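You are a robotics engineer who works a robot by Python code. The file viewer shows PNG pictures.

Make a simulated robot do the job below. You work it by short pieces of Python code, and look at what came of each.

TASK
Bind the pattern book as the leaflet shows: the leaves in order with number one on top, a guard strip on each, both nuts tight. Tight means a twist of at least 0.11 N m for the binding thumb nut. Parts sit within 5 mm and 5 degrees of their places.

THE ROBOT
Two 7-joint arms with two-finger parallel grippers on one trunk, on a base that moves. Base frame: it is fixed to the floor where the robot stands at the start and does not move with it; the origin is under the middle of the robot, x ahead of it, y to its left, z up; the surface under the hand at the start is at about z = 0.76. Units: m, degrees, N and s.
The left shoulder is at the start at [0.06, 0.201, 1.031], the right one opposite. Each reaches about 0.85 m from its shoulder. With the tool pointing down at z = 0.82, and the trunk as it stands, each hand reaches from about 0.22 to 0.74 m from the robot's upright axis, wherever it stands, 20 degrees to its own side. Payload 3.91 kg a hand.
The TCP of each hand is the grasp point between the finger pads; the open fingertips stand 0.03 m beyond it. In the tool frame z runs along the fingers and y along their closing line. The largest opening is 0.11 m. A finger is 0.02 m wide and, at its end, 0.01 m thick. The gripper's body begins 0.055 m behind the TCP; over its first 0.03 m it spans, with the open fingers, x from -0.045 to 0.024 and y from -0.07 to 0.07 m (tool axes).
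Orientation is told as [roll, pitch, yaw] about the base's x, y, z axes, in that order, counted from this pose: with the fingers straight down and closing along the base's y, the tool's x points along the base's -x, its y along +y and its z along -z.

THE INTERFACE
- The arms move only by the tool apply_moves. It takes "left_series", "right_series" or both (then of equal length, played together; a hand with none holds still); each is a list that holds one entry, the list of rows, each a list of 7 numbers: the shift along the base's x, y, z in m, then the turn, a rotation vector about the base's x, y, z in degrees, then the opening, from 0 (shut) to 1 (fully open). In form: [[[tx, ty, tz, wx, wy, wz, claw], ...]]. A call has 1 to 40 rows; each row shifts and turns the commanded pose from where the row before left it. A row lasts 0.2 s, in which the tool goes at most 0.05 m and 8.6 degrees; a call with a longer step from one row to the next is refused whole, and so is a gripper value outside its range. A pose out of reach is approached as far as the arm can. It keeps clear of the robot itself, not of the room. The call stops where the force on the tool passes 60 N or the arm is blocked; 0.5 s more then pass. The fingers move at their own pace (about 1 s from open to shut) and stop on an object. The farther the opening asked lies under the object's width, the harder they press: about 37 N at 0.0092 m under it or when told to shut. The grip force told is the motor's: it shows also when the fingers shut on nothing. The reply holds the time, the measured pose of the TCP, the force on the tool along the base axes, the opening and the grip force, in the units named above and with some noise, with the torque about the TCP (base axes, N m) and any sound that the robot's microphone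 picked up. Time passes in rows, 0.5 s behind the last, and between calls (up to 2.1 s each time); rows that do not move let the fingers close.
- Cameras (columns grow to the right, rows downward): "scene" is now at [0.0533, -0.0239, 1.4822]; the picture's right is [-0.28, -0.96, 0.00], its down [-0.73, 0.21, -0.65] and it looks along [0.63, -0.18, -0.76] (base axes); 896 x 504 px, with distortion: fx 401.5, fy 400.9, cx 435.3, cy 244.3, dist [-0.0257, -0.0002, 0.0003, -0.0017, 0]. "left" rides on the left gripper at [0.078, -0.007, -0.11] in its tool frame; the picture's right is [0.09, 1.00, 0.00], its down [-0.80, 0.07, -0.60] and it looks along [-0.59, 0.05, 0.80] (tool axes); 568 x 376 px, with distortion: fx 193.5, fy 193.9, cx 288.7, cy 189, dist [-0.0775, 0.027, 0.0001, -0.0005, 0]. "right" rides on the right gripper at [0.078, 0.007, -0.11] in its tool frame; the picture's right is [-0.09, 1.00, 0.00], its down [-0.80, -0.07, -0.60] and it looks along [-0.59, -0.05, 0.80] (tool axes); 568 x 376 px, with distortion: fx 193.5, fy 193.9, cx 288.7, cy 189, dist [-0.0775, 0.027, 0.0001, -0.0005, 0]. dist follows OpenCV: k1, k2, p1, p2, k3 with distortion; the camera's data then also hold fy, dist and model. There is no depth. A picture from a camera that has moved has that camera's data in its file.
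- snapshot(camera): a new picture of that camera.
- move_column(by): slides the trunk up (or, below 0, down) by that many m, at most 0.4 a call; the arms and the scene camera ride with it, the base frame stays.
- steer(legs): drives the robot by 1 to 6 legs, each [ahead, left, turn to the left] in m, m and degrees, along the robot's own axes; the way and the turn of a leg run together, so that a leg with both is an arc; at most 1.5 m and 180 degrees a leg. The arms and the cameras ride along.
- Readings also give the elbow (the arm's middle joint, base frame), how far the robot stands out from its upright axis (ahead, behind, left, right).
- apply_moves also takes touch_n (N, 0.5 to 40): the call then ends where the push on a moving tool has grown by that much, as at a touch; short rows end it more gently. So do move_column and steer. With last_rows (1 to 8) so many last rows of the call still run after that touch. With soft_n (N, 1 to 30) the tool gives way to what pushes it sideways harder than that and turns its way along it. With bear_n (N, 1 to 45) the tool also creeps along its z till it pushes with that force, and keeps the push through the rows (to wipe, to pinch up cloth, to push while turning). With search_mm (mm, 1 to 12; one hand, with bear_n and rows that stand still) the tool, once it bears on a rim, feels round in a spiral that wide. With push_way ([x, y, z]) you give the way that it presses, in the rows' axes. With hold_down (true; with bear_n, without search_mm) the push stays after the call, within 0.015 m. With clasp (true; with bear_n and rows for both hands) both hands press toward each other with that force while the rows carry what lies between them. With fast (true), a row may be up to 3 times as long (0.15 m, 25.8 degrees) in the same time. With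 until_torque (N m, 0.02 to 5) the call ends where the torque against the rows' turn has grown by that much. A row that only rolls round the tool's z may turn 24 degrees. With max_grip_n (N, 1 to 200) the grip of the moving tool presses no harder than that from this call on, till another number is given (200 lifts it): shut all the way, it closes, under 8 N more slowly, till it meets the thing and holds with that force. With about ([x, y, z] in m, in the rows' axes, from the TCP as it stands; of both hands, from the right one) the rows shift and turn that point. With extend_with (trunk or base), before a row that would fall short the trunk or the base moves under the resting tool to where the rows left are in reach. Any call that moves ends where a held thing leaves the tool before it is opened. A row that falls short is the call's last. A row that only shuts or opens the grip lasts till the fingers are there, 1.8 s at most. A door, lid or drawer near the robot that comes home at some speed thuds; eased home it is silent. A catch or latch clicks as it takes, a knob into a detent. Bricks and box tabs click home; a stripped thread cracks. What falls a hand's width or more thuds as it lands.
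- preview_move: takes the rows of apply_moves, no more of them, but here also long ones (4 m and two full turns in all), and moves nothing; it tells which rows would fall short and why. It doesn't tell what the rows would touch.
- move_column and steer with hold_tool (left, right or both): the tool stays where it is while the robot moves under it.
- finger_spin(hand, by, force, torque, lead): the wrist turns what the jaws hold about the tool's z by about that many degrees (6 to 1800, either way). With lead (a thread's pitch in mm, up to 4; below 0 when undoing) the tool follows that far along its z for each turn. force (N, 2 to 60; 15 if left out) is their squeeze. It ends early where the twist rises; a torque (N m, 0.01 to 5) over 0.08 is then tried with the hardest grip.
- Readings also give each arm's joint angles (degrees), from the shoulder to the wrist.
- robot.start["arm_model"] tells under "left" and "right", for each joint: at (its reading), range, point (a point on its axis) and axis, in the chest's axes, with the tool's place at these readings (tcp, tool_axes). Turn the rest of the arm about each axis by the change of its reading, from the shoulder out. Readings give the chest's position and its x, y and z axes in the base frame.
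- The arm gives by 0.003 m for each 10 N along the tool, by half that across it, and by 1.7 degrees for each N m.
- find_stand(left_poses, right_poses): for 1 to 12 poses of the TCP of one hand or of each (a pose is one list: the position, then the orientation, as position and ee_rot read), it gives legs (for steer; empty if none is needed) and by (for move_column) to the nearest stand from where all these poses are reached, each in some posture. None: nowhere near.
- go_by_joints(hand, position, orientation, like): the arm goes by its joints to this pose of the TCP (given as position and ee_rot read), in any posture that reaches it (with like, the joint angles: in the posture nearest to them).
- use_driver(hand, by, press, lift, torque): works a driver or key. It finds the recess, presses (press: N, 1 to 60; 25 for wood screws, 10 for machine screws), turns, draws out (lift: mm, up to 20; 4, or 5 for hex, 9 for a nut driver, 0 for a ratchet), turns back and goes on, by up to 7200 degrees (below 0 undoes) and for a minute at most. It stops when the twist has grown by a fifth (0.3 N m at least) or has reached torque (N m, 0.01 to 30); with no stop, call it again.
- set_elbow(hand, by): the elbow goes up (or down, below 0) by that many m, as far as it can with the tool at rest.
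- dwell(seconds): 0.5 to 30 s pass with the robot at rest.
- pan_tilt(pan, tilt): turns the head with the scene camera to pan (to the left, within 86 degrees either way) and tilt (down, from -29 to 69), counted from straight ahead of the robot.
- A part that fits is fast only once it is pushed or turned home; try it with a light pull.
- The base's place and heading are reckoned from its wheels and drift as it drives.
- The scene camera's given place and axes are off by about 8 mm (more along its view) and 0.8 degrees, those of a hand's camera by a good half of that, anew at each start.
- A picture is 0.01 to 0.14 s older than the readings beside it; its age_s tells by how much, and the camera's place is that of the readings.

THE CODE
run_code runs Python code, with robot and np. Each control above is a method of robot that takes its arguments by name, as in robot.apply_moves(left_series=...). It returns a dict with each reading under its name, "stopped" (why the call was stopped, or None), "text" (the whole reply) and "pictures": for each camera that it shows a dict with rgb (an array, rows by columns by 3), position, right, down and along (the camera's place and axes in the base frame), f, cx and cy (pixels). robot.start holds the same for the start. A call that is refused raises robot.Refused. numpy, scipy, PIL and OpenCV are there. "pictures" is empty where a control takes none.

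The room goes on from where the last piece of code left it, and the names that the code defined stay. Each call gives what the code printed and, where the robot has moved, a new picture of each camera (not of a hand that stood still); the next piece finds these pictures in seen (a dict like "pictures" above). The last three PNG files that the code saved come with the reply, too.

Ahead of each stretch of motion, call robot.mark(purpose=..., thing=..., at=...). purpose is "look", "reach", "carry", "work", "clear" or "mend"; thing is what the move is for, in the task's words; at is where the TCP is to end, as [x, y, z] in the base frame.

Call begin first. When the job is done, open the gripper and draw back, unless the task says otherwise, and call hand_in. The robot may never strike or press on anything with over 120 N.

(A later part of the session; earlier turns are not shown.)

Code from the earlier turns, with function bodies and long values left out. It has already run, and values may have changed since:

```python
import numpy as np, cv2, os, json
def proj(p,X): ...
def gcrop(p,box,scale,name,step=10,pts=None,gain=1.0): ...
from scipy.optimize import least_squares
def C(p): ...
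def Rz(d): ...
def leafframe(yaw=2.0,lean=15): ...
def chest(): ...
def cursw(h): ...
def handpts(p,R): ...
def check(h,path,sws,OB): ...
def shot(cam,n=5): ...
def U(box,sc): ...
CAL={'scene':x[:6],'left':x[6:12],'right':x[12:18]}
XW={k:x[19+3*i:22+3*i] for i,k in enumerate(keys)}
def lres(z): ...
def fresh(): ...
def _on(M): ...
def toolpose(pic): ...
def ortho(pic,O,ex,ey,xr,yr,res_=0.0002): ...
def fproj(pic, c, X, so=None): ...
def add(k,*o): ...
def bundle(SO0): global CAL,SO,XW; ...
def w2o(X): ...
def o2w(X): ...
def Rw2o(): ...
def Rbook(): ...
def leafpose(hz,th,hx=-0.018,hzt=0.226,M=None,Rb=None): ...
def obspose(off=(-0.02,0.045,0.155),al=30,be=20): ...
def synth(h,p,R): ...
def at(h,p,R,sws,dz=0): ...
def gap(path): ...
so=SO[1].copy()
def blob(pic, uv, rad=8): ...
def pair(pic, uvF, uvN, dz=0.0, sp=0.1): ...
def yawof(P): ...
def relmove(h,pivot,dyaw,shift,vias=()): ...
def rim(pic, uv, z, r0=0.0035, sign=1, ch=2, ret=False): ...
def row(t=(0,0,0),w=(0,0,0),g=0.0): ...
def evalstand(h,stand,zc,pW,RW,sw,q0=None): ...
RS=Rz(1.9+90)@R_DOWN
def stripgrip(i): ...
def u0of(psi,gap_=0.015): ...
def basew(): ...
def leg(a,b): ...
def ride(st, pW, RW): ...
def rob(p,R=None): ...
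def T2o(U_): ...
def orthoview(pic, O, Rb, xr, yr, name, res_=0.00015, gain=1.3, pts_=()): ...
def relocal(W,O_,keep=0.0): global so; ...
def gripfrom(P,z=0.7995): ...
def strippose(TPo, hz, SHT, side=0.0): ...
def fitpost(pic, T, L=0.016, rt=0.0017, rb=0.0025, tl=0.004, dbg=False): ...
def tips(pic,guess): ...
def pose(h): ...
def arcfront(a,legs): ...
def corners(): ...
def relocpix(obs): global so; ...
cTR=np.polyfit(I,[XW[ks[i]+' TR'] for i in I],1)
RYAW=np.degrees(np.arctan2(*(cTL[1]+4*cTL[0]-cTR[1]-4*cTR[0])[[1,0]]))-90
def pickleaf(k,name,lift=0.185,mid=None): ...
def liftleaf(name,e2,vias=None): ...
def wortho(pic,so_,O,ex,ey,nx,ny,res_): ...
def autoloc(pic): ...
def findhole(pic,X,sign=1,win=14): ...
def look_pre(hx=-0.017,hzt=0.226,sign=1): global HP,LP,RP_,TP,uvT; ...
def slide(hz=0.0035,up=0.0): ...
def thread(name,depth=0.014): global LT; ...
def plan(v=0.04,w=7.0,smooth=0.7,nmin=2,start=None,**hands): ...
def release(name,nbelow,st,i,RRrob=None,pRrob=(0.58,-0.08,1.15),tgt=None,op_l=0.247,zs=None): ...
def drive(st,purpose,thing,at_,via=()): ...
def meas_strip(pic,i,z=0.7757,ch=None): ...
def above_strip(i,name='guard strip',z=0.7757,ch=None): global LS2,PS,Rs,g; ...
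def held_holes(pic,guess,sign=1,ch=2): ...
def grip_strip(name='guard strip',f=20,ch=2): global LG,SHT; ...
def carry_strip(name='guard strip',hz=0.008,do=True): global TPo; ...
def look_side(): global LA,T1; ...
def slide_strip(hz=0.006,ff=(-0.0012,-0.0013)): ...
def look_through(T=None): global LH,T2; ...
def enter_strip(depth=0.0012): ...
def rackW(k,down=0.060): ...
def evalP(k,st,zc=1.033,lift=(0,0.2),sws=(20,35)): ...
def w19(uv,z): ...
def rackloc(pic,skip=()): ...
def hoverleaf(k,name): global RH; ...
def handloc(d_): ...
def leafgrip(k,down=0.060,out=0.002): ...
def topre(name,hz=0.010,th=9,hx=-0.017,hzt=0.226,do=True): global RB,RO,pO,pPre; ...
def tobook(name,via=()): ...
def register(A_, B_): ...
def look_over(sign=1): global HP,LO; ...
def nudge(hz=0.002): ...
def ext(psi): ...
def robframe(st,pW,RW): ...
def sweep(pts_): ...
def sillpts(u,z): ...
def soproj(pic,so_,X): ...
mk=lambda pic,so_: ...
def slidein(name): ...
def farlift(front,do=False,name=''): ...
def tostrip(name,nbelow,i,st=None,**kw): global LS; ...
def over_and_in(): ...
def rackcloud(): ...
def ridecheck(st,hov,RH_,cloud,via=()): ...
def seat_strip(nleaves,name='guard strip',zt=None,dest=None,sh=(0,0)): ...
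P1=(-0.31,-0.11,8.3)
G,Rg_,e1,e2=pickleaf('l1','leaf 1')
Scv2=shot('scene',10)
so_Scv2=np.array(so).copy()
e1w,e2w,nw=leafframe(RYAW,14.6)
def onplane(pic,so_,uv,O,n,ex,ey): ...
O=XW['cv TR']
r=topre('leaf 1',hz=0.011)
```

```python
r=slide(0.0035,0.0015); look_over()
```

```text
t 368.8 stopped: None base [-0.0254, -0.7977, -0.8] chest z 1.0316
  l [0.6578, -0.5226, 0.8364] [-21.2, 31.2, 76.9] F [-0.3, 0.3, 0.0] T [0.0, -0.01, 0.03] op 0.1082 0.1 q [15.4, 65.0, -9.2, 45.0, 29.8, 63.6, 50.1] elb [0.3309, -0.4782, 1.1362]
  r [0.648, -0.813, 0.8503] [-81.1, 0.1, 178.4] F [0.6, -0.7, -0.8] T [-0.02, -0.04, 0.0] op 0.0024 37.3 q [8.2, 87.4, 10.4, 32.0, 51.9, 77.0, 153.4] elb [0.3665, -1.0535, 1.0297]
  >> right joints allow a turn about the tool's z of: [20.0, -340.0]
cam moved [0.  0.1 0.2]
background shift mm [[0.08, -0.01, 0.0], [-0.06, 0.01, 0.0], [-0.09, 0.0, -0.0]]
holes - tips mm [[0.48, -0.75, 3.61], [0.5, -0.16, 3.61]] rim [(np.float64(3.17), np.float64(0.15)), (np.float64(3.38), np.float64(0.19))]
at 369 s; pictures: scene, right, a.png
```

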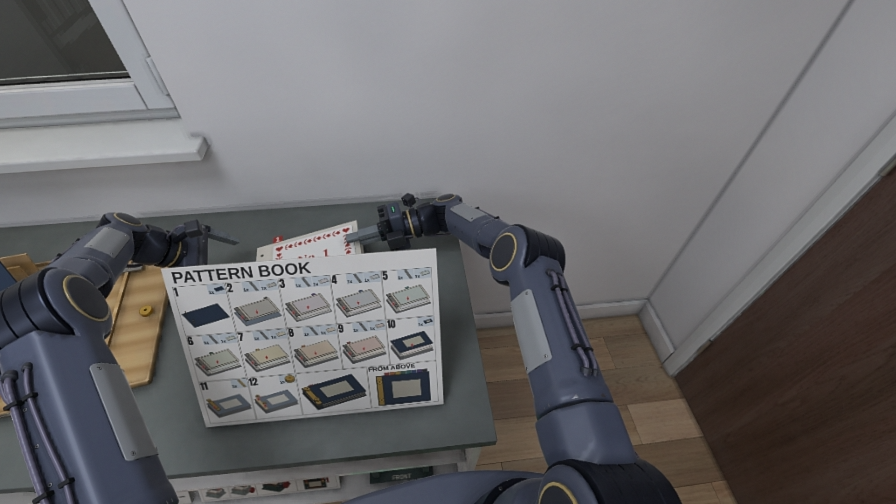

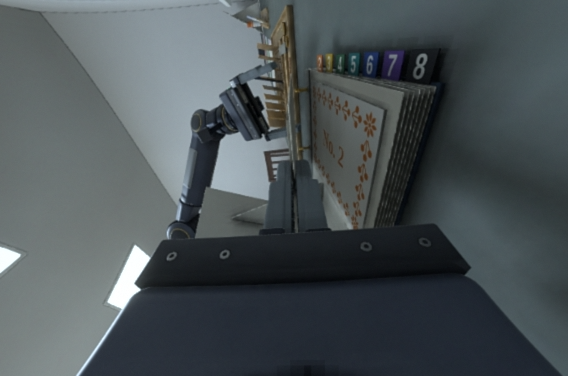

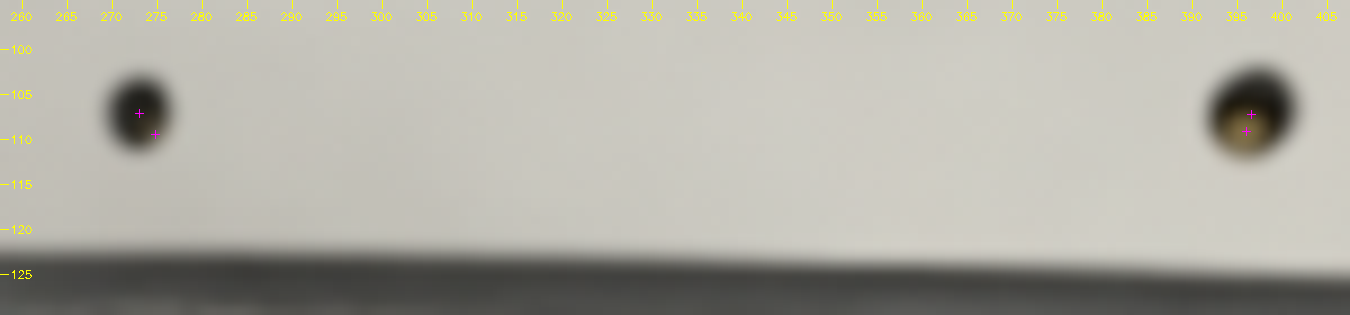

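```python
r=thread('leaf 1',0.012)
RD=lambda yaw: Rz(yaw)@np.diag([-1.,1,-1])
for st in [(-0.271,-0.52,-20),(-0.277,-0.52,-24),(-0.280,-0.49,-26),(-0.285,-0.47,-30),(-0.291,-0.45,-36)]:
  print(st,round(ext(st[2])+st[0],3),arcfront(basew(),[leg(basew(),np.array(st))])[0])
  for i in (8,9):
    print('  ',i,[evalstand('left',st,1.03,stripgrip(i)+[0,0,dz],RS,10,[23,54,-28,59,8,56,64])[0].round(0)[3] for dz in (0,0.125)])
  q,e,cl=evalstand('left',st,1.03,[0.682,-0.575,0.815],RD(-1),8,[-8,65,-11,57,-10,59,23]);print('   place',q.round(0),cl.round(3))
  print('   ride',ridecheck(st,stripgrip(8)+[0,-0.005,0.125],RS,rackcloud()))
```

```text
t 370.1 stopped: None base [-0.0254, -0.7977, -0.8] chest z 1.0316
  l [0.6578, -0.5226, 0.8363] [-21.2, 31.2, 76.9] F [-0.1, -0.2, 0.9] T [-0.01, -0.01, 0.01] op 0.1082 0.0 q [15.3, 65.0, -9.2, 45.0, 29.8, 63.6, 50.1] elb [0.3309, -0.4782, 1.1362]
  r [0.6478, -0.8124, 0.8356] [-81.1, 0.0, 178.4] F [-0.5, -0.4, -0.3] T [-0.06, -0.02, -0.02] op 0.0024 37.0 q [8.4, 90.0, 10.3, 29.0, 51.7, 77.7, 153.4] elb [0.3646, -1.0512, 1.0159]
  >> right joints allow a turn about the tool's z of: [20.0, -330.0]
(-0.271, -0.52, -20) 0.019 0.0185
   8 [np.float64(34.0), np.float64(29.0)]
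   9 [np.float64(2.0), np.float64(2.0)]
   place [ -4.  63. -14.  58.  -9.  59.  30.] [0.126 0.106 0.039 0.101]
   ride (np.float64(0.046), [[0.198, -0.168, 0.925], [0.256, -0.15, 0.925], [0.315, -0.139, 0.925], [0.376, -0.135, 0.925], [0.436, -0.139, 0.925]])
(-0.277, -0.52, -24) 0.019 0.0186
   8 [np.float64(35.0), np.float64(30.0)]
   9 [np.float64(2.0), np.float64(2.0)]
   place [  0.  60. -14.  61. -10.  57.  29.] [0.129 0.109 0.042 0.101]
   ride (np.float64(0.023), [[0.155, -0.136, 0.925], [0.225, -0.122, 0.925], [0.296, -0.118, 0.925], [0.367, -0.124, 0.925], [0.436, -0.139, 0.925]])
(-0.28, -0.49, -26) 0.018 0.0183
   8 [np.float64(41.0), np.float64(37.0)]
   9 [np.float64(9.0), np.float64(2.0)]
   place [ -0.  61. -14.  59.  -9.  58.  32.] [0.128 0.108 0.041 0.101]
   ride (np.float64(0.025), [[0.15, -0.145, 0.925], [0.22, -0.128, 0.925], [0.293, -0.121, 0.925], [0.365, -0.125, 0.925], [0.436, -0.139, 0.925]])
(-0.285, -0.47, -30) 0.018 0.018
   8 [np.float64(45.0), np.float64(41.0)]
   9 [np.float64(20.0), np.float64(11.0)]
   place [  2.  60. -14.  60.  -9.  58.  33.] [0.129 0.109 0.043 0.101]
   ride (np.float64(0.016), [[0.117, -0.132, 0.925], [0.196, -0.114, 0.925], [0.277, -0.109, 0.925], [0.358, -0.117, 0.925], [0.436, -0.139, 0.925]])
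(-0.291, -0.45, -36) 0.017 0.0174
   8 [np.float64(49.0), np.float64(45.0)]
   9 [np.float64(28.0), np.float64(22.0)]
   place [  7.  57. -14.  62. -10.  57.  34.] [0.133 0.113 0.046 0.101]
   ride (np.float64(0.004), [[0.059, -0.108, 0.925], [0.154, -0.088, 0.925], [0.251, -0.087, 0.925], [0.346, -0.104, 0.925], [0.436, -0.139, 0.925]])
at 370 s; pictures: scene, right, a.png
```

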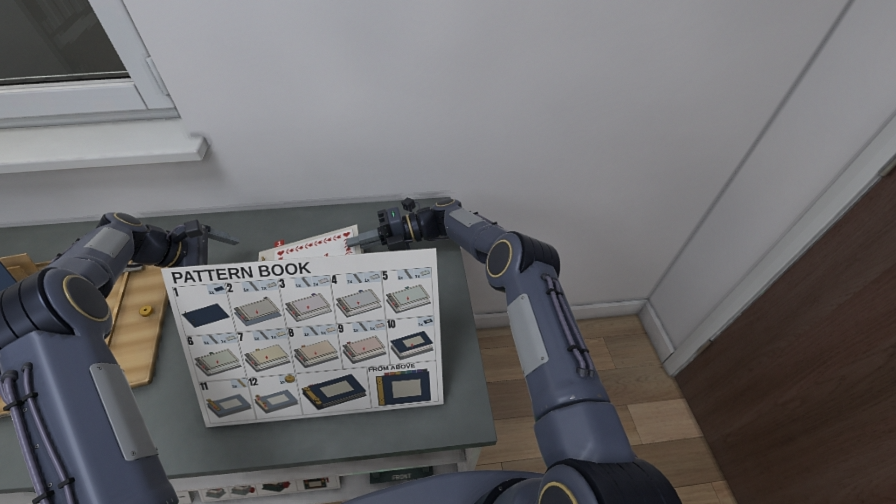

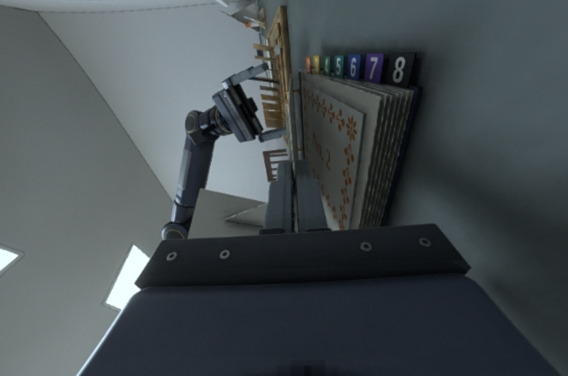

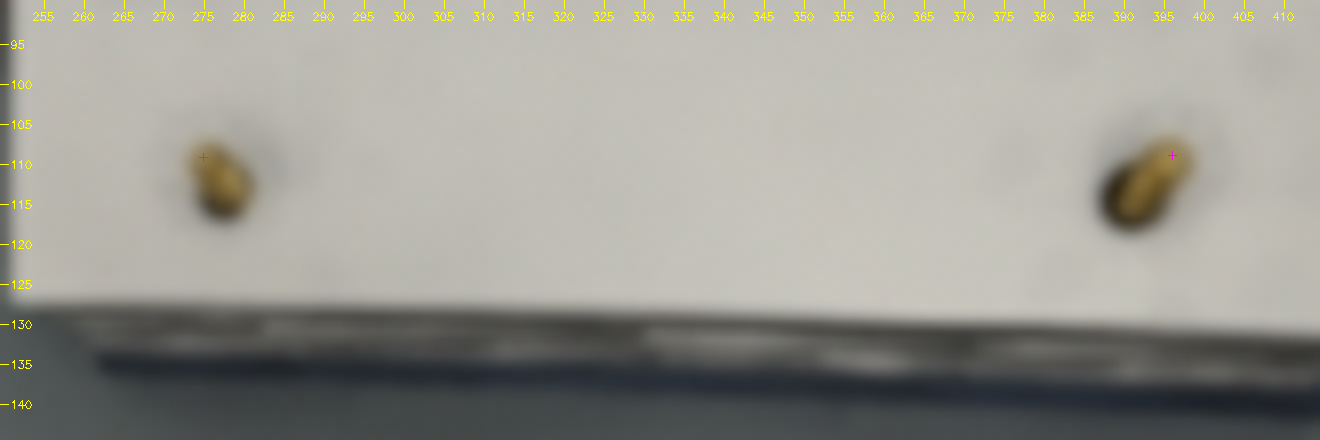

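```python
B8=(-0.271,-0.51,-20)
tostrip('leaf 1',7,8,st=B8,pRrob=(0.59,-0.06,1.15))
```

```text
left sw 12 clear [0.14  0.12  0.031 0.083 0.091] err 0.0 qmin [ 16.  50.  -8.  32. -12.  64.  51.] qmax [33. 66. -5. 47. 28. 83. 84.]
  right sw 20 clear [0.084 0.064 0.079 0.12  0.114] err 0.0 qmin [ 2. 45. -1. 28. 61. 83. 85.] qmax [  9.  88.   0.  64.  70.  87. 152.]
preview: every row is in reach
t 376.3 stopped: None base [-0.0254, -0.7977, -0.8] chest z 1.0313
  l [0.516, -0.2147, 0.9244] [0.1, 0.0, 119.0] F [-0.4, -0.8, 0.1] T [0.0, -0.01, 0.01] op 0.0269 0.0 q [25.5, 55.0, -33.5, 33.1, 12.4, 82.3, 76.6] elb [0.2841, -0.4204, 1.1725]
  r [0.563, -0.8632, 1.1499] [-88.5, 74.9, -177.7] F [-0.1, 0.1, 0.6] T [-0.01, -0.03, 0.0] op 0.0213 0.3 q [15.8, 47.3, 27.1, 64.4, 51.9, 76.5, 91.6] elb [0.2686, -1.1468, 1.2251]
  >> left joints allow a turn about the tool's z of: [260.0, -100.0]
  >> right joints allow a turn about the tool's z of: [80.0, -310.0]
[[-0.06, 0.327, -28.272]] (np.float64(0.0185), array([ -0.271,  -0.51 , -20.   ]))
t 378.8 stopped: None base [-0.0009, -0.4719, -28.5] chest z 1.0312
  l [0.7559, -0.2089, 0.9244] [0.0, 0.0, 91.0] F [0.6, 0.8, -0.9] T [0.04, -0.02, -0.01] op 0.0269 0.1 q [25.5, 55.0, -33.4, 33.1, 12.4, 82.3, 76.6] elb [0.4508, -0.2879, 1.1716]
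  r [0.4913, -0.8039, 1.1517] [-88.6, 75.0, 154.3] F [0.0, -0.5, -0.3] T [0.03, 0.0, 0.02] op 0.0213 0.0 q [15.8, 47.3, 27.1, 64.5, 52.0, 76.5, 91.5] elb [0.1002, -0.9151, 1.2234]
[ -0.272   -0.5129 -19.4275]
15 patches
base [ -0.2746  -0.5111 -19.4927] moved by [-0.0026  0.0018 -0.0652] res [-0.3  0.1 -0.1 -0.   0.  -0.1 -0.2  0.   0.   0.   0.1 -0.1 -0.2  0.   0.   0.   0.1 -0.1 -0.1  0.1  0.1  0.1  0.2 -0.1 -0.   0.   0.2  0.   0.3 -0.1]
strip [[0.7579, -0.1811, 0.7757], [0.7588, -0.2813, 0.7757]] len 0.1001 yaw 90.53 vs model mm [[-1.5, -0.7], [-1.5, 0.5]]
t 381.2 stopped: None base [-0.0009, -0.472, -28.5] chest z 1.0312
  l [0.7588, -0.2094, 0.8184] [0.1, 0.1, 90.6] F [0.0, 0.0, 1.1] T [0.01, 0.03, 0.0] op 0.0269 0.0 q [28.3, 62.9, -31.7, 36.5, 13.6, 71.0, 75.5] elb [0.4719, -0.2888, 1.13]
  r [0.4912, -0.8044, 1.1516] [-88.5, 75.0, 154.2] F [1.1, -0.4, -0.4] T [-0.01, 0.01, 0.03] op 0.0213 0.0 q [15.9, 47.3, 27.1, 64.5, 52.0, 76.5, 91.5] elb [0.1002, -0.9151, 1.2234]
  >> left joints allow a turn about the tool's z of: [260.0, -100.0]
strip [[0.7571, -0.1788, 0.7757], [0.7584, -0.2787, 0.7757]] len 0.0999 yaw 90.78 vs model mm [[-2.2, 1.6], [-1.9, 3.1]]
left to go mm [ -0.4   0.2 -18.4] deg [ 0.03 -0.26  0.29]
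at 381 s; pictures: scene, right, left, a.png
```

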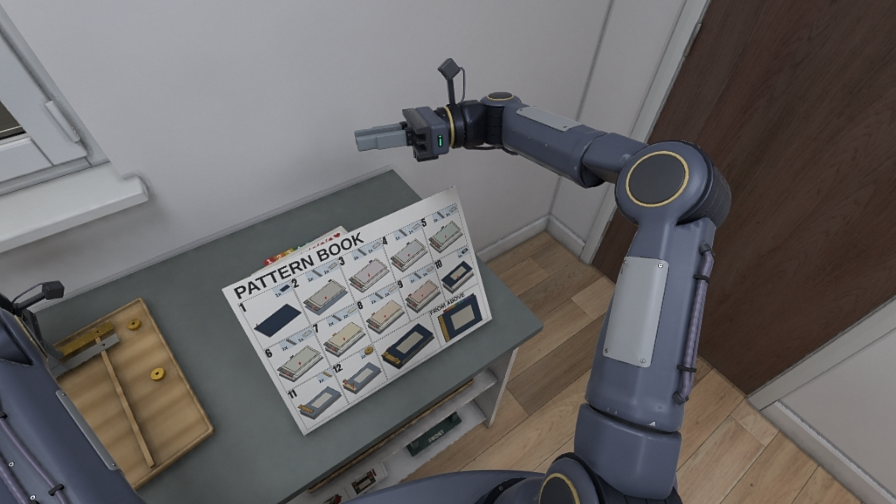

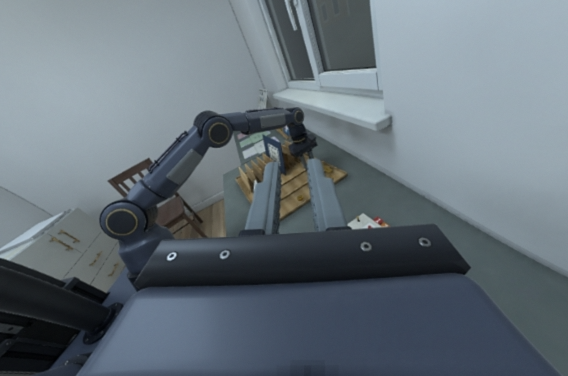

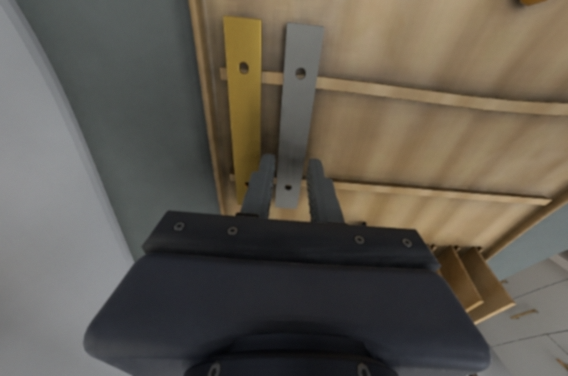

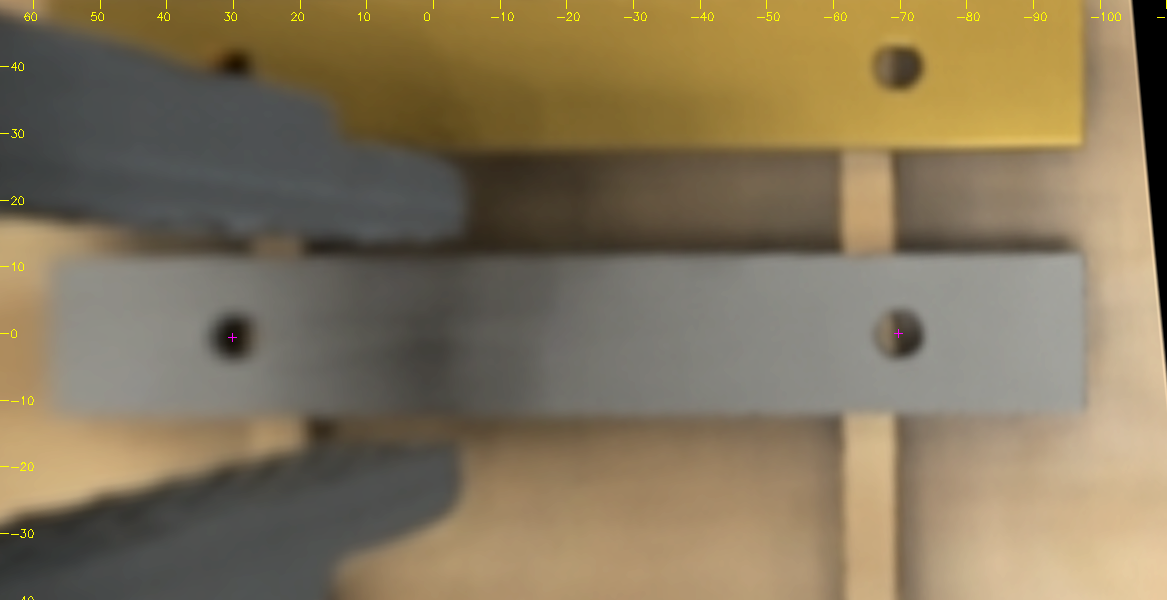

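```python
LSbar=LS2;so_LSbar=np.array(so).copy()
grip_strip();LGbar=LG;r=carry_strip();look_side();print(cursw('left'),cursw('right'))
```

```text
t 382.9 stopped: None base [-0.0009, -0.472, -28.5] chest z 1.0312
  l [0.757, -0.2091, 0.7977] [-0.2, 0.0, 91.0] F [-0.3, 0.8, 1.0] T [-0.03, 0.01, -0.03] op 0.0232 16.8 q [28.8, 64.2, -31.4, 37.5, 13.9, 68.1, 75.7] elb [0.4747, -0.2847, 1.1212]
  r [0.4912, -0.8044, 1.1516] [-88.5, 75.0, 154.2] F [0.3, 0.5, 0.5] T [0.01, -0.01, 0.03] op 0.0213 0.0 q [15.9, 47.3, 27.1, 64.5, 52.0, 76.5, 91.5] elb [0.1002, -0.9151, 1.2234]
  >> left joints allow a turn about the tool's z of: [260.0, -100.0]
rim [([287.0, 199.8], np.float64(3.05), np.float64(0.05)), ([302.3, 76.5], np.float64(3.74), np.float64(0.13))]
holes in tool [[-0.0303, -0.0002, 0.0226], [0.0697, 0.0004, 0.0226]]
  left sw 10 clear [0.169 0.149 0.064 0.094 0.085] err 0.0 qmin [ -1.  50. -12.  38. -12.  58.  27.] qmax [ 36.  62.  -6.  65. -10.  71.  84.]
preview: every row is in reach
t 387.6 stopped: None base [-0.0009, -0.472, -28.5] chest z 1.0305
  l [0.6572, -0.5339, 0.8391] [0.0, -0.1, -1.8] F [0.5, 0.4, -0.3] T [-0.01, 0.01, 0.03] op 0.0232 17.9 q [-3.2, 56.2, -16.3, 65.6, -7.7, 57.1, 24.9] elb [0.4196, -0.4111, 1.2107]
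  r [0.4908, -0.8063, 1.1508] [-88.7, 75.1, 154.1] F [0.8, 0.6, -0.6] T [-0.02, 0.04, 0.01] op 0.0213 0.1 q [15.9, 47.2, 27.1, 64.6, 52.0, 76.5, 91.5] elb [0.1002, -0.9151, 1.2234]
  >> left joints allow a turn about the tool's z of: [220.0, -170.0]
tips [[0.6858, -0.5921, 0.8062], [0.5859, -0.5888, 0.8062]] -1.88 vs model mm [[-2.2, 0.3, 0.0], [-0.6, -0.0, 0.0]]
6.474619444322084 40.75849344919238
at 388 s; pictures: scene, left, a.png
```

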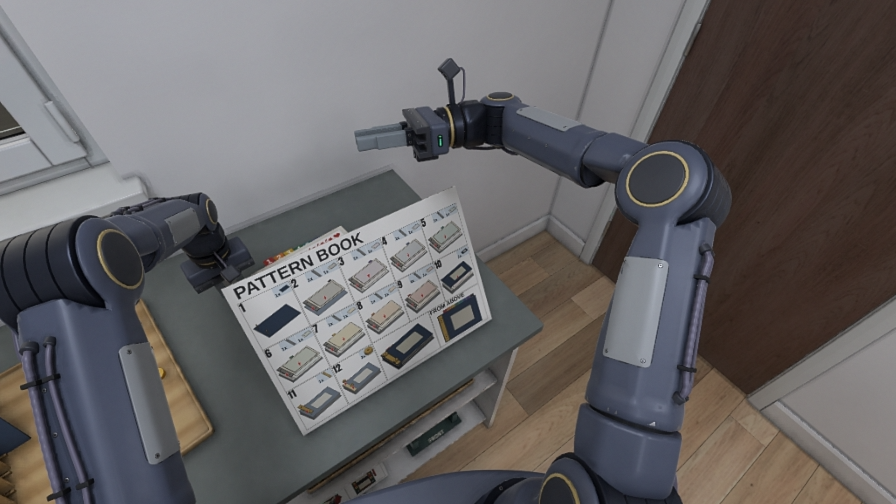

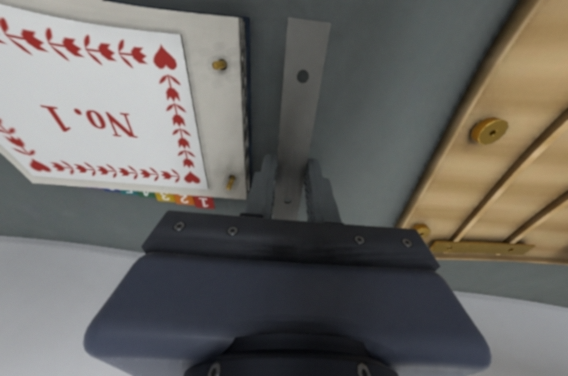

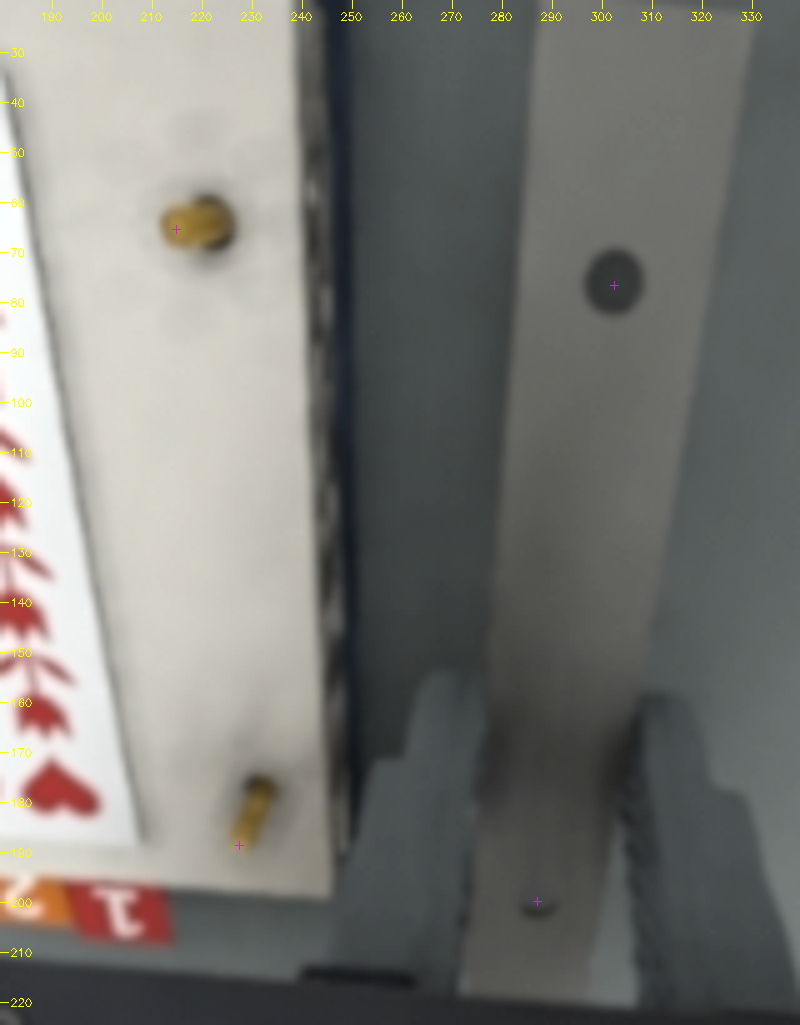

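```python
print(pair(LA,[231.5,177.0],[221.2,64.2]))
print(evalstand('left',basew(),1.03,[0.682,-0.575,0.82],RD(-1),5,[-8,65,-11,57,-10,59,23]))
over_and_in()
```

```text
[[ 0.6864 -0.5934  0.7854]
 [ 0.5865 -0.5908  0.7854]]
(array([ -6.432 ,  64.7658, -16.6888,  55.434 ,  -5.7433,  60.6734,  28.4902]), np.float64(2.8859679320799104e-11), array([0.1245, 0.1045, 0.0375, 0.101 ]))
t 388.9 stopped: None base [-0.0009, -0.472, -28.5] chest z 1.0305
  l [0.656, -0.5889, 0.838] [0.1, -0.2, -1.8] F [-0.2, -0.1, 0.1] T [-0.02, -0.01, 0.0] op 0.0232 18.2 q [-7.0, 61.6, -15.9, 58.0, -7.1, 61.0, 29.5] elb [0.4167, -0.4472, 1.1968]
  r [0.4907, -0.8064, 1.1508] [-88.7, 75.1, 154.0] F [-0.4, 0.3, -0.2] T [0.01, -0.01, 0.02] op 0.0213 0.0 q [15.9, 47.2, 27.1, 64.6, 52.0, 76.5, 91.5] elb [0.1002, -0.9151, 1.2234]
  >> left joints allow a turn about the tool's z of: [220.0, -160.0]
holes-tips by arm mm [[2.3, 0.94, 6.18], [1.09, 1.4, 5.91]] by sight [[1.94, 0.61, 6.18], [0.73, 1.07, 5.91]]
t 390.0 stopped: None base [-0.0009, -0.472, -28.5] chest z 1.0305
  l [0.6548, -0.5891, 0.8314] [0.1, -0.2, -1.3] F [0.2, 0.2, -0.7] T [-0.03, -0.01, 0.0] op 0.0232 18.2 q [-7.0, 62.2, -16.0, 58.3, -7.0, 60.2, 30.0] elb [0.4196, -0.447, 1.1905]
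  r [0.4907, -0.8064, 1.1507] [-88.7, 75.1, 154.0] F [-0.2, -0.2, 0.0] T [0.02, -0.02, 0.02] op 0.0213 0.0 q [15.9, 47.2, 27.1, 64.6, 52.0, 76.5, 91.5] elb [0.1002, -0.9151, 1.2234]
  >> left joints allow a turn about the tool's z of: [220.0, -160.0]
holes-tips by arm mm [[-0.63, 0.35, 1.87], [-1.87, -0.02, 1.7]] by sight [[0.71, 0.67, 1.87], [-0.52, 0.3, 1.7]]
at 390 s; pictures: scene, left, b.png, a.png
```

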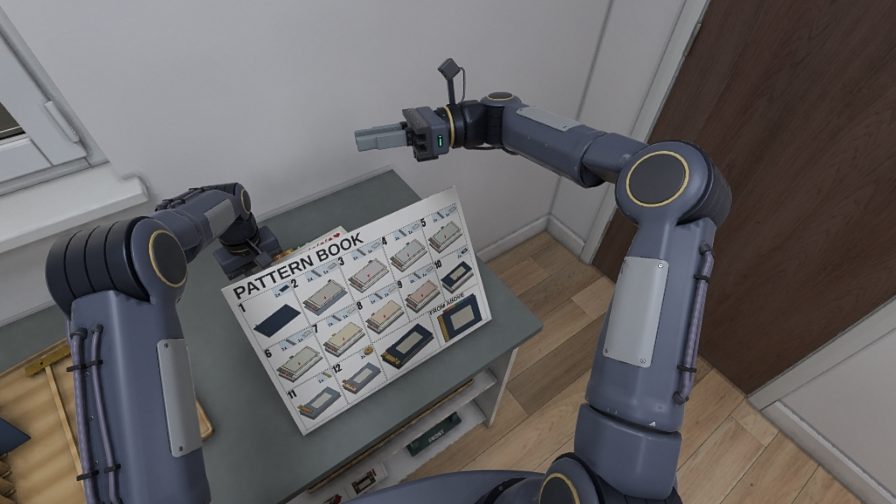

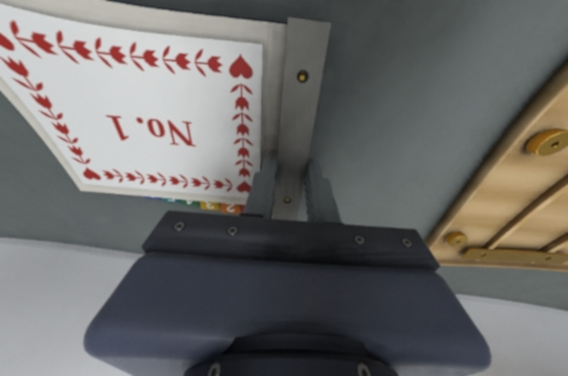

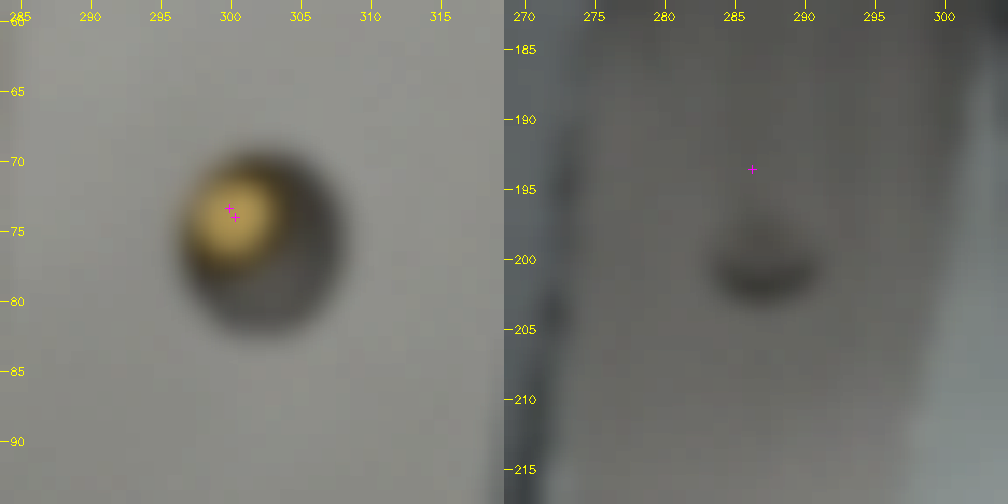

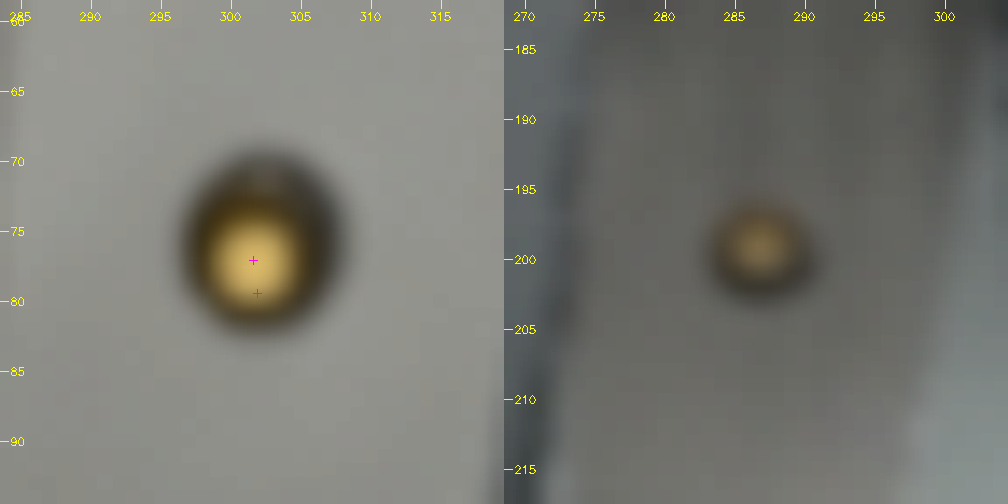

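```python
r=seat_strip(8,zt=0.7880)
for P in [(-0.26,-0.11,8.3),(-0.26,-0.08,8.3),(-0.275,-0.08,8.3),(-0.275,-0.06,8.3),(-0.275,-0.08,14)]:
    evalP('cv',P,sws=(42,48),lift=(0,));evalP('cv',P,sws=(42,),lift=(0.2,));print(sweep([basew(),P]),arcfront(basew(),[leg(basew(),np.array(P))]))
```

```text
t 391.1 stopped: None base [-0.0009, -0.472, -28.5] chest z 1.0305
  l [0.6546, -0.59, 0.8185] [0.1, -0.2, -1.3] F [-0.2, 0.1, 0.9] T [0.01, 0.0, 0.0] op 0.0232 18.4 q [-6.4, 63.5, -15.9, 58.2, -6.9, 58.9, 30.0] elb [0.425, -0.4502, 1.184]
  r [0.4907, -0.8064, 1.1507] [-88.7, 75.1, 154.0] F [0.1, -1.1, 0.2] T [0.01, -0.02, 0.0] op 0.0213 0.2 q [15.9, 47.2, 27.1, 64.6, 52.0, 76.5, 91.5] elb [0.1002, -0.9151, 1.2234]
  >> left joints allow a turn about the tool's z of: [220.0, -160.0]
let go at [ 0.6554 -0.5901  0.8189]
t 395.8 stopped: None base [-0.0009, -0.472, -28.5] chest z 1.0318
  l [0.6613, -0.4018, 1.0977] [-21.5, 31.2, 48.8] F [0.5, -0.5, 0.1] T [0.01, -0.03, 0.01] op 0.1077 0.0 q [15.7, 29.2, -14.6, 57.7, 26.6, 87.5, 52.8] elb [0.3581, -0.2741, 1.293]
  r [0.4909, -0.8058, 1.1508] [-88.5, 75.0, 154.1] F [0.3, -0.7, 0.0] T [0.02, 0.01, 0.02] op 0.0213 0.1 q [15.8, 47.3, 27.1, 64.5, 52.0, 76.5, 91.5] elb [0.1002, -0.9151, 1.2234]
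  >> left joints allow a turn about the tool's z of: [240.0, -130.0]
cv (-0.26, -0.11, 8.3) 0 42 [20. 81. 21. 52. 47. 78. 68.] 0.0 [0.062 0.042 0.064]
cv (-0.26, -0.11, 8.3) 0 48 [22. 82. 27. 52. 41. 76. 70.] 0.0 [0.052 0.032 0.054]
cv (-0.26, -0.11, 8.3) 0.2 42 [12. 69. 24. 41. 48. 82. 90.] 0.0 [0.118 0.098 0.113]
0.079 (np.float64(0.0234), array([-0.26, -0.11,  8.3 ]))
cv (-0.26, -0.08, 8.3) 0 42 [23. 80. 21. 52. 45. 80. 68.] 0.0 [0.074 0.054 0.075]
cv (-0.26, -0.08, 8.3) 0 48 [25. 81. 27. 52. 39. 78. 70.] 0.0 [0.064 0.044 0.066]
cv (-0.26, -0.08, 8.3) 0.2 42 [14. 67. 24. 42. 48. 84. 90.] 0.0 [0.13  0.11  0.123]
0.079 (np.float64(0.0249), array([-0.26, -0.08,  8.3 ]))
cv (-0.275, -0.08, 8.3) 0 42 [22. 83. 21. 46. 45. 82. 70.] 0.0 [0.086 0.066 0.085]
cv (-0.275, -0.08, 8.3) 0 48 [24. 84. 27. 46. 39. 81. 72.] 0.0 [0.077 0.057 0.077]
cv (-0.275, -0.08, 8.3) 0.2 42 [13. 71. 23. 34. 48. 87. 93.] 0.0 [0.136 0.116 0.128]
0.079 (np.float64(0.021), array([-0.275, -0.08 ,  8.3  ]))
cv (-0.275, -0.06, 8.3) 0 42 [24. 82. 21. 46. 44. 84. 71.] 0.0 [0.095 0.075 0.093]
cv (-0.275, -0.06, 8.3) 0 48 [26. 83. 27. 46. 38. 82. 73.] 0.0 [0.086 0.066 0.085]
cv (-0.275, -0.06, 8.3) 0.2 42 [15. 70. 24. 34. 47. 89. 93.] 0.0 [0.144 0.124 0.135]
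0.079 (np.float64(0.0219), array([-0.275, -0.06 ,  8.3  ]))
cv (-0.275, -0.08, 14) 0 42 [30. 78. 22. 53. 45. 80. 67.] 0.0 [0.076 0.056 0.077]
cv (-0.275, -0.08, 14) 0 48 [32. 79. 28. 53. 39. 78. 69.] 0.0 [0.066 0.046 0.067]
cv (-0.275, -0.08, 14) 0.2 42 [21. 64. 25. 44. 48. 85. 90.] 0.0 [0.133 0.113 0.125]
0.079 (np.float64(0.0222), array([-0.275, -0.08 , 14.   ]))
at 396 s; pictures: scene, left, b.png
```

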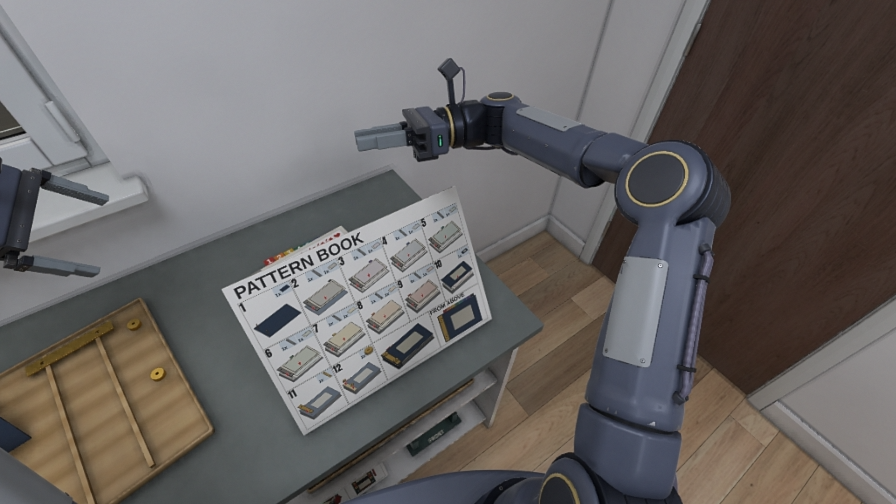

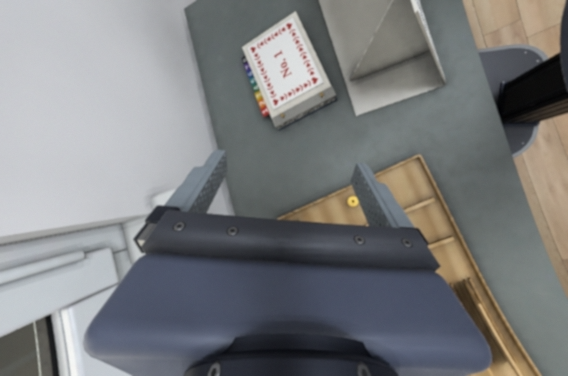

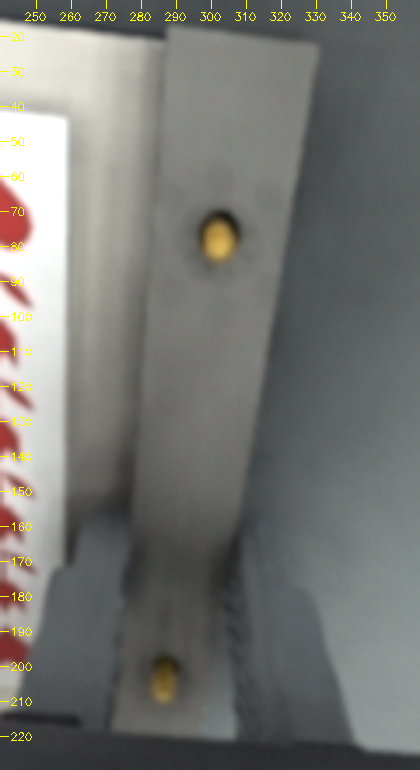

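```python
PC=(-0.275,-0.08,8.3)
r=drive(PC,'reach','front cover',w2o(rackW('cv')[0]));assert r['stopped'] is None
rackloc(shot('scene'),skip=('_lab',));print(basew(),cursw('right'))
r=hoverleaf('cv','front cover');print(cursw('right'))
```

```text
[[-0.043, 0.433, 27.793]] (np.float64(0.021), array([-0.275, -0.08 ,  8.3  ]))
t 398.5 stopped: None base [0.0666, -0.048, -1.4] chest z 1.0307
  l [0.6232, 0.3137, 1.0998] [-21.4, 31.2, 76.1] F [0.6, -0.3, -0.3] T [0.02, -0.02, -0.01] op 0.1077 0.0 q [15.7, 29.2, -14.6, 57.7, 26.6, 87.5, 52.8] elb [0.2947, 0.2886, 1.2926]
  r [0.6569, -0.1229, 1.1507] [-88.8, 74.9, -178.9] F [0.1, 0.4, 0.8] T [0.01, -0.03, 0.0] op 0.0213 0.2 q [15.9, 47.4, 27.1, 64.4, 52.0, 76.6, 91.5] elb [0.3591, -0.4011, 1.2236]
[-0.2743 -0.0819  7.6073]
['_tNR', '_tFR', '_n1', '_n2', '_lfb', '_r1', '_r2', '_sail', '_sail2']
base [-0.2722 -0.0772  8.0659] moved by [0.0021 0.0047 0.4586] res [ 0.1  0.   0.1 -0.1  0.2 -0.   0.  -0.1  0.   0.  -0.1 -0.1 -0.1  0.   0.2 -0.  -0.5 -0. ]
[-0.2722 -0.0772  8.0659] 40.80615795799945
  right sw 25 clear [0.138 0.118 0.124 0.206 0.287] err 0.0 qmin [ 5. 45.  5. 44. 62. 84. 76.] qmax [12. 71.  6. 64. 66. 90. 87.]
  right sw 35 clear [0.119 0.099 0.108 0.206 0.287] err 0.0 qmin [12. 46. 16. 44. 53. 80. 78.] qmax [16. 71. 19. 64. 57. 86. 90.]
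preview: every row is in reach
t 401.0 stopped: None base [0.0666, -0.0481, -1.4] chest z 1.0307
  l [0.6233, 0.3151, 1.0982] [-21.4, 31.2, 76.1] F [-0.9, 0.4, -0.5] T [0.04, -0.01, -0.01] op 0.1077 0.1 q [15.7, 29.2, -14.6, 57.6, 26.6, 87.5, 52.8] elb [0.2949, 0.2912, 1.2932]
  r [0.7065, -0.1381, 0.9658] [-89.9, 75.6, -179.5] F [0.6, -0.4, 0.4] T [-0.01, -0.02, 0.01] op 0.0213 0.1 q [18.3, 71.7, 23.0, 48.5, 47.1, 81.9, 79.6] elb [0.4249, -0.3907, 1.0947]
  >> right joints allow a turn about the tool's z of: [90.0, -270.0]
41.69618771943611
at 401 s; pictures: scene, right, left, b.png
```

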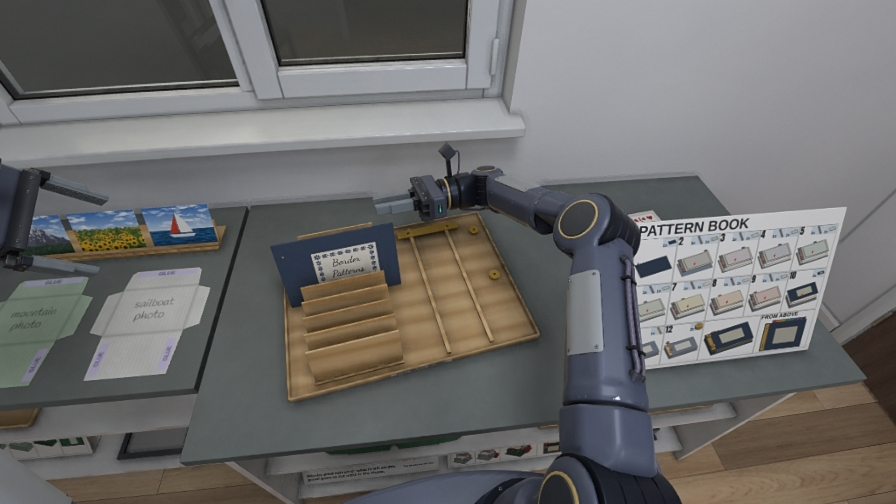

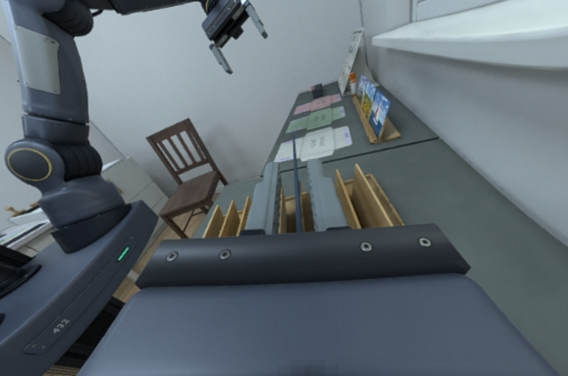

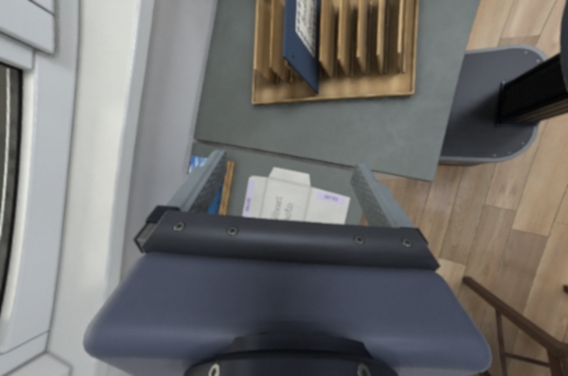

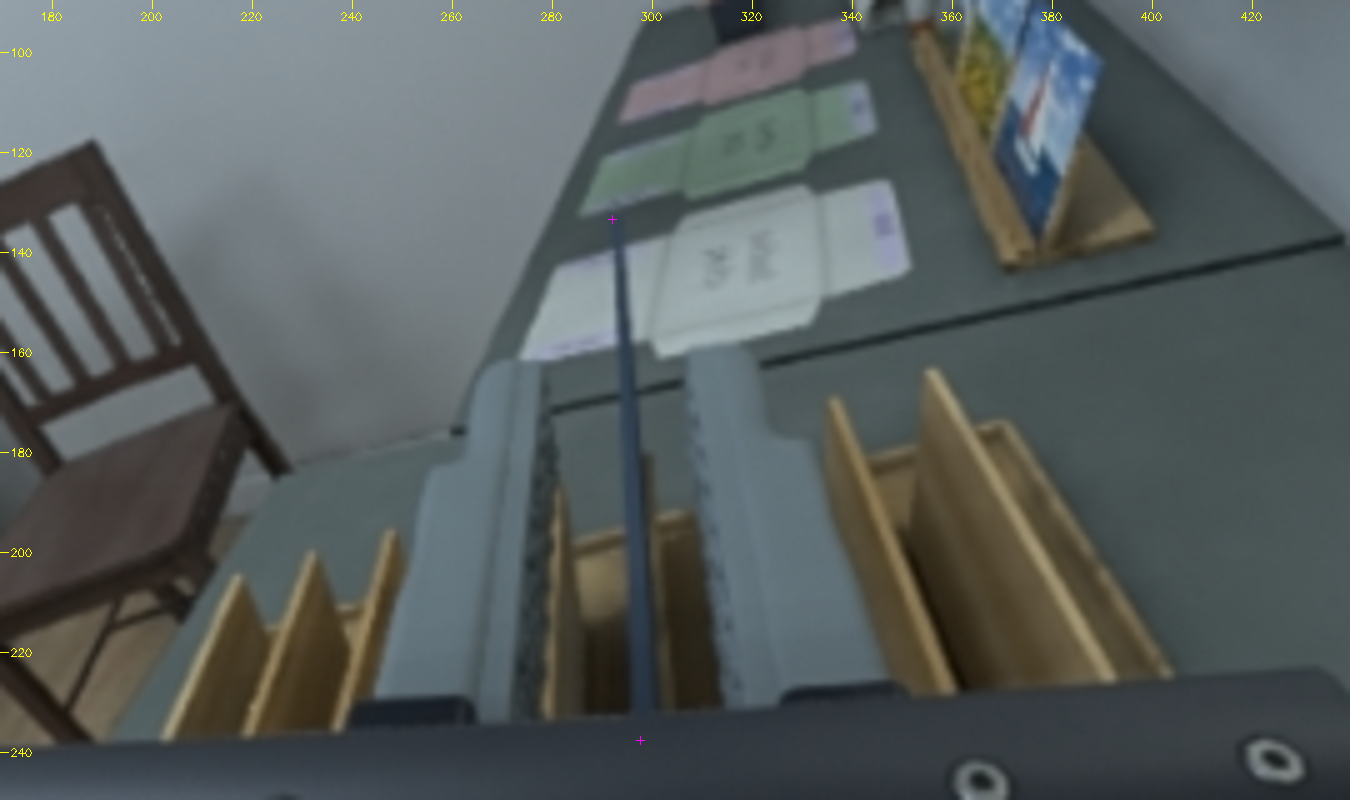

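```python
G,Rg_,e1,e2=pickleaf('cv','front cover')
r=liftleaf('front cover',e2);LEFT=[]
Sc3=shot('scene',8);p,R=pose('right')
pts_=[p+R@[x_,0,z_] for x_,z_ in[(0.0358,0.225),(-0.0642,0.225),(0.0658,0.2404),(-0.096,0.2404),(0.0658,-0.0013),(-0.096,-0.0013)]]
gcrop(Sc3,(185,90,400,250),6,'a.png',step=10,gain=1.6,pts=proj(C(Sc3),np.array(pts_)))
```

```text
t 403.3 stopped: None base [0.0666, -0.0481, -1.4] chest z 1.0306
  l [0.6234, 0.315, 1.0982] [-21.4, 31.2, 76.1] F [0.0, 0.3, 0.0] T [0.0, 0.01, 0.02] op 0.1077 0.1 q [15.7, 29.2, -14.6, 57.6, 26.6, 87.5, 52.8] elb [0.2949, 0.2912, 1.2932]
  r [0.6802, -0.1385, 0.8588] [-90.1, 75.3, -179.7] F [0.8, 0.1, -0.5] T [-0.02, -0.06, -0.06] op 0.0035 37.0 q [22.2, 80.7, 21.3, 50.3, 45.1, 80.8, 68.9] elb [0.4293, -0.3962, 1.0388]
  >> right joints allow a turn about the tool's z of: [110.0, -270.0]
t 407.2 stopped: None base [0.0666, -0.0481, -1.4] chest z 1.0306
  l [0.6234, 0.3152, 1.0982] [-21.4, 31.2, 76.1] F [0.8, 0.6, -0.7] T [-0.01, 0.02, 0.0] op 0.1077 0.1 q [15.7, 29.3, -14.6, 57.5, 26.6, 87.6, 52.8] elb [0.2949, 0.2912, 1.2932]
  r [0.6451, -0.102, 1.1686] [-80.3, 17.6, -179.4] F [-0.6, -0.3, -0.8] T [-0.12, -0.02, 0.03] op 0.0036 36.7 q [6.6, 39.7, 15.9, 67.3, 53.0, 73.9, 152.2] elb [0.3342, -0.367, 1.2698]
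  >> right joints allow a turn about the tool's z of: [20.0, -360.0]
at 407 s; pictures: scene, right, a.png
```

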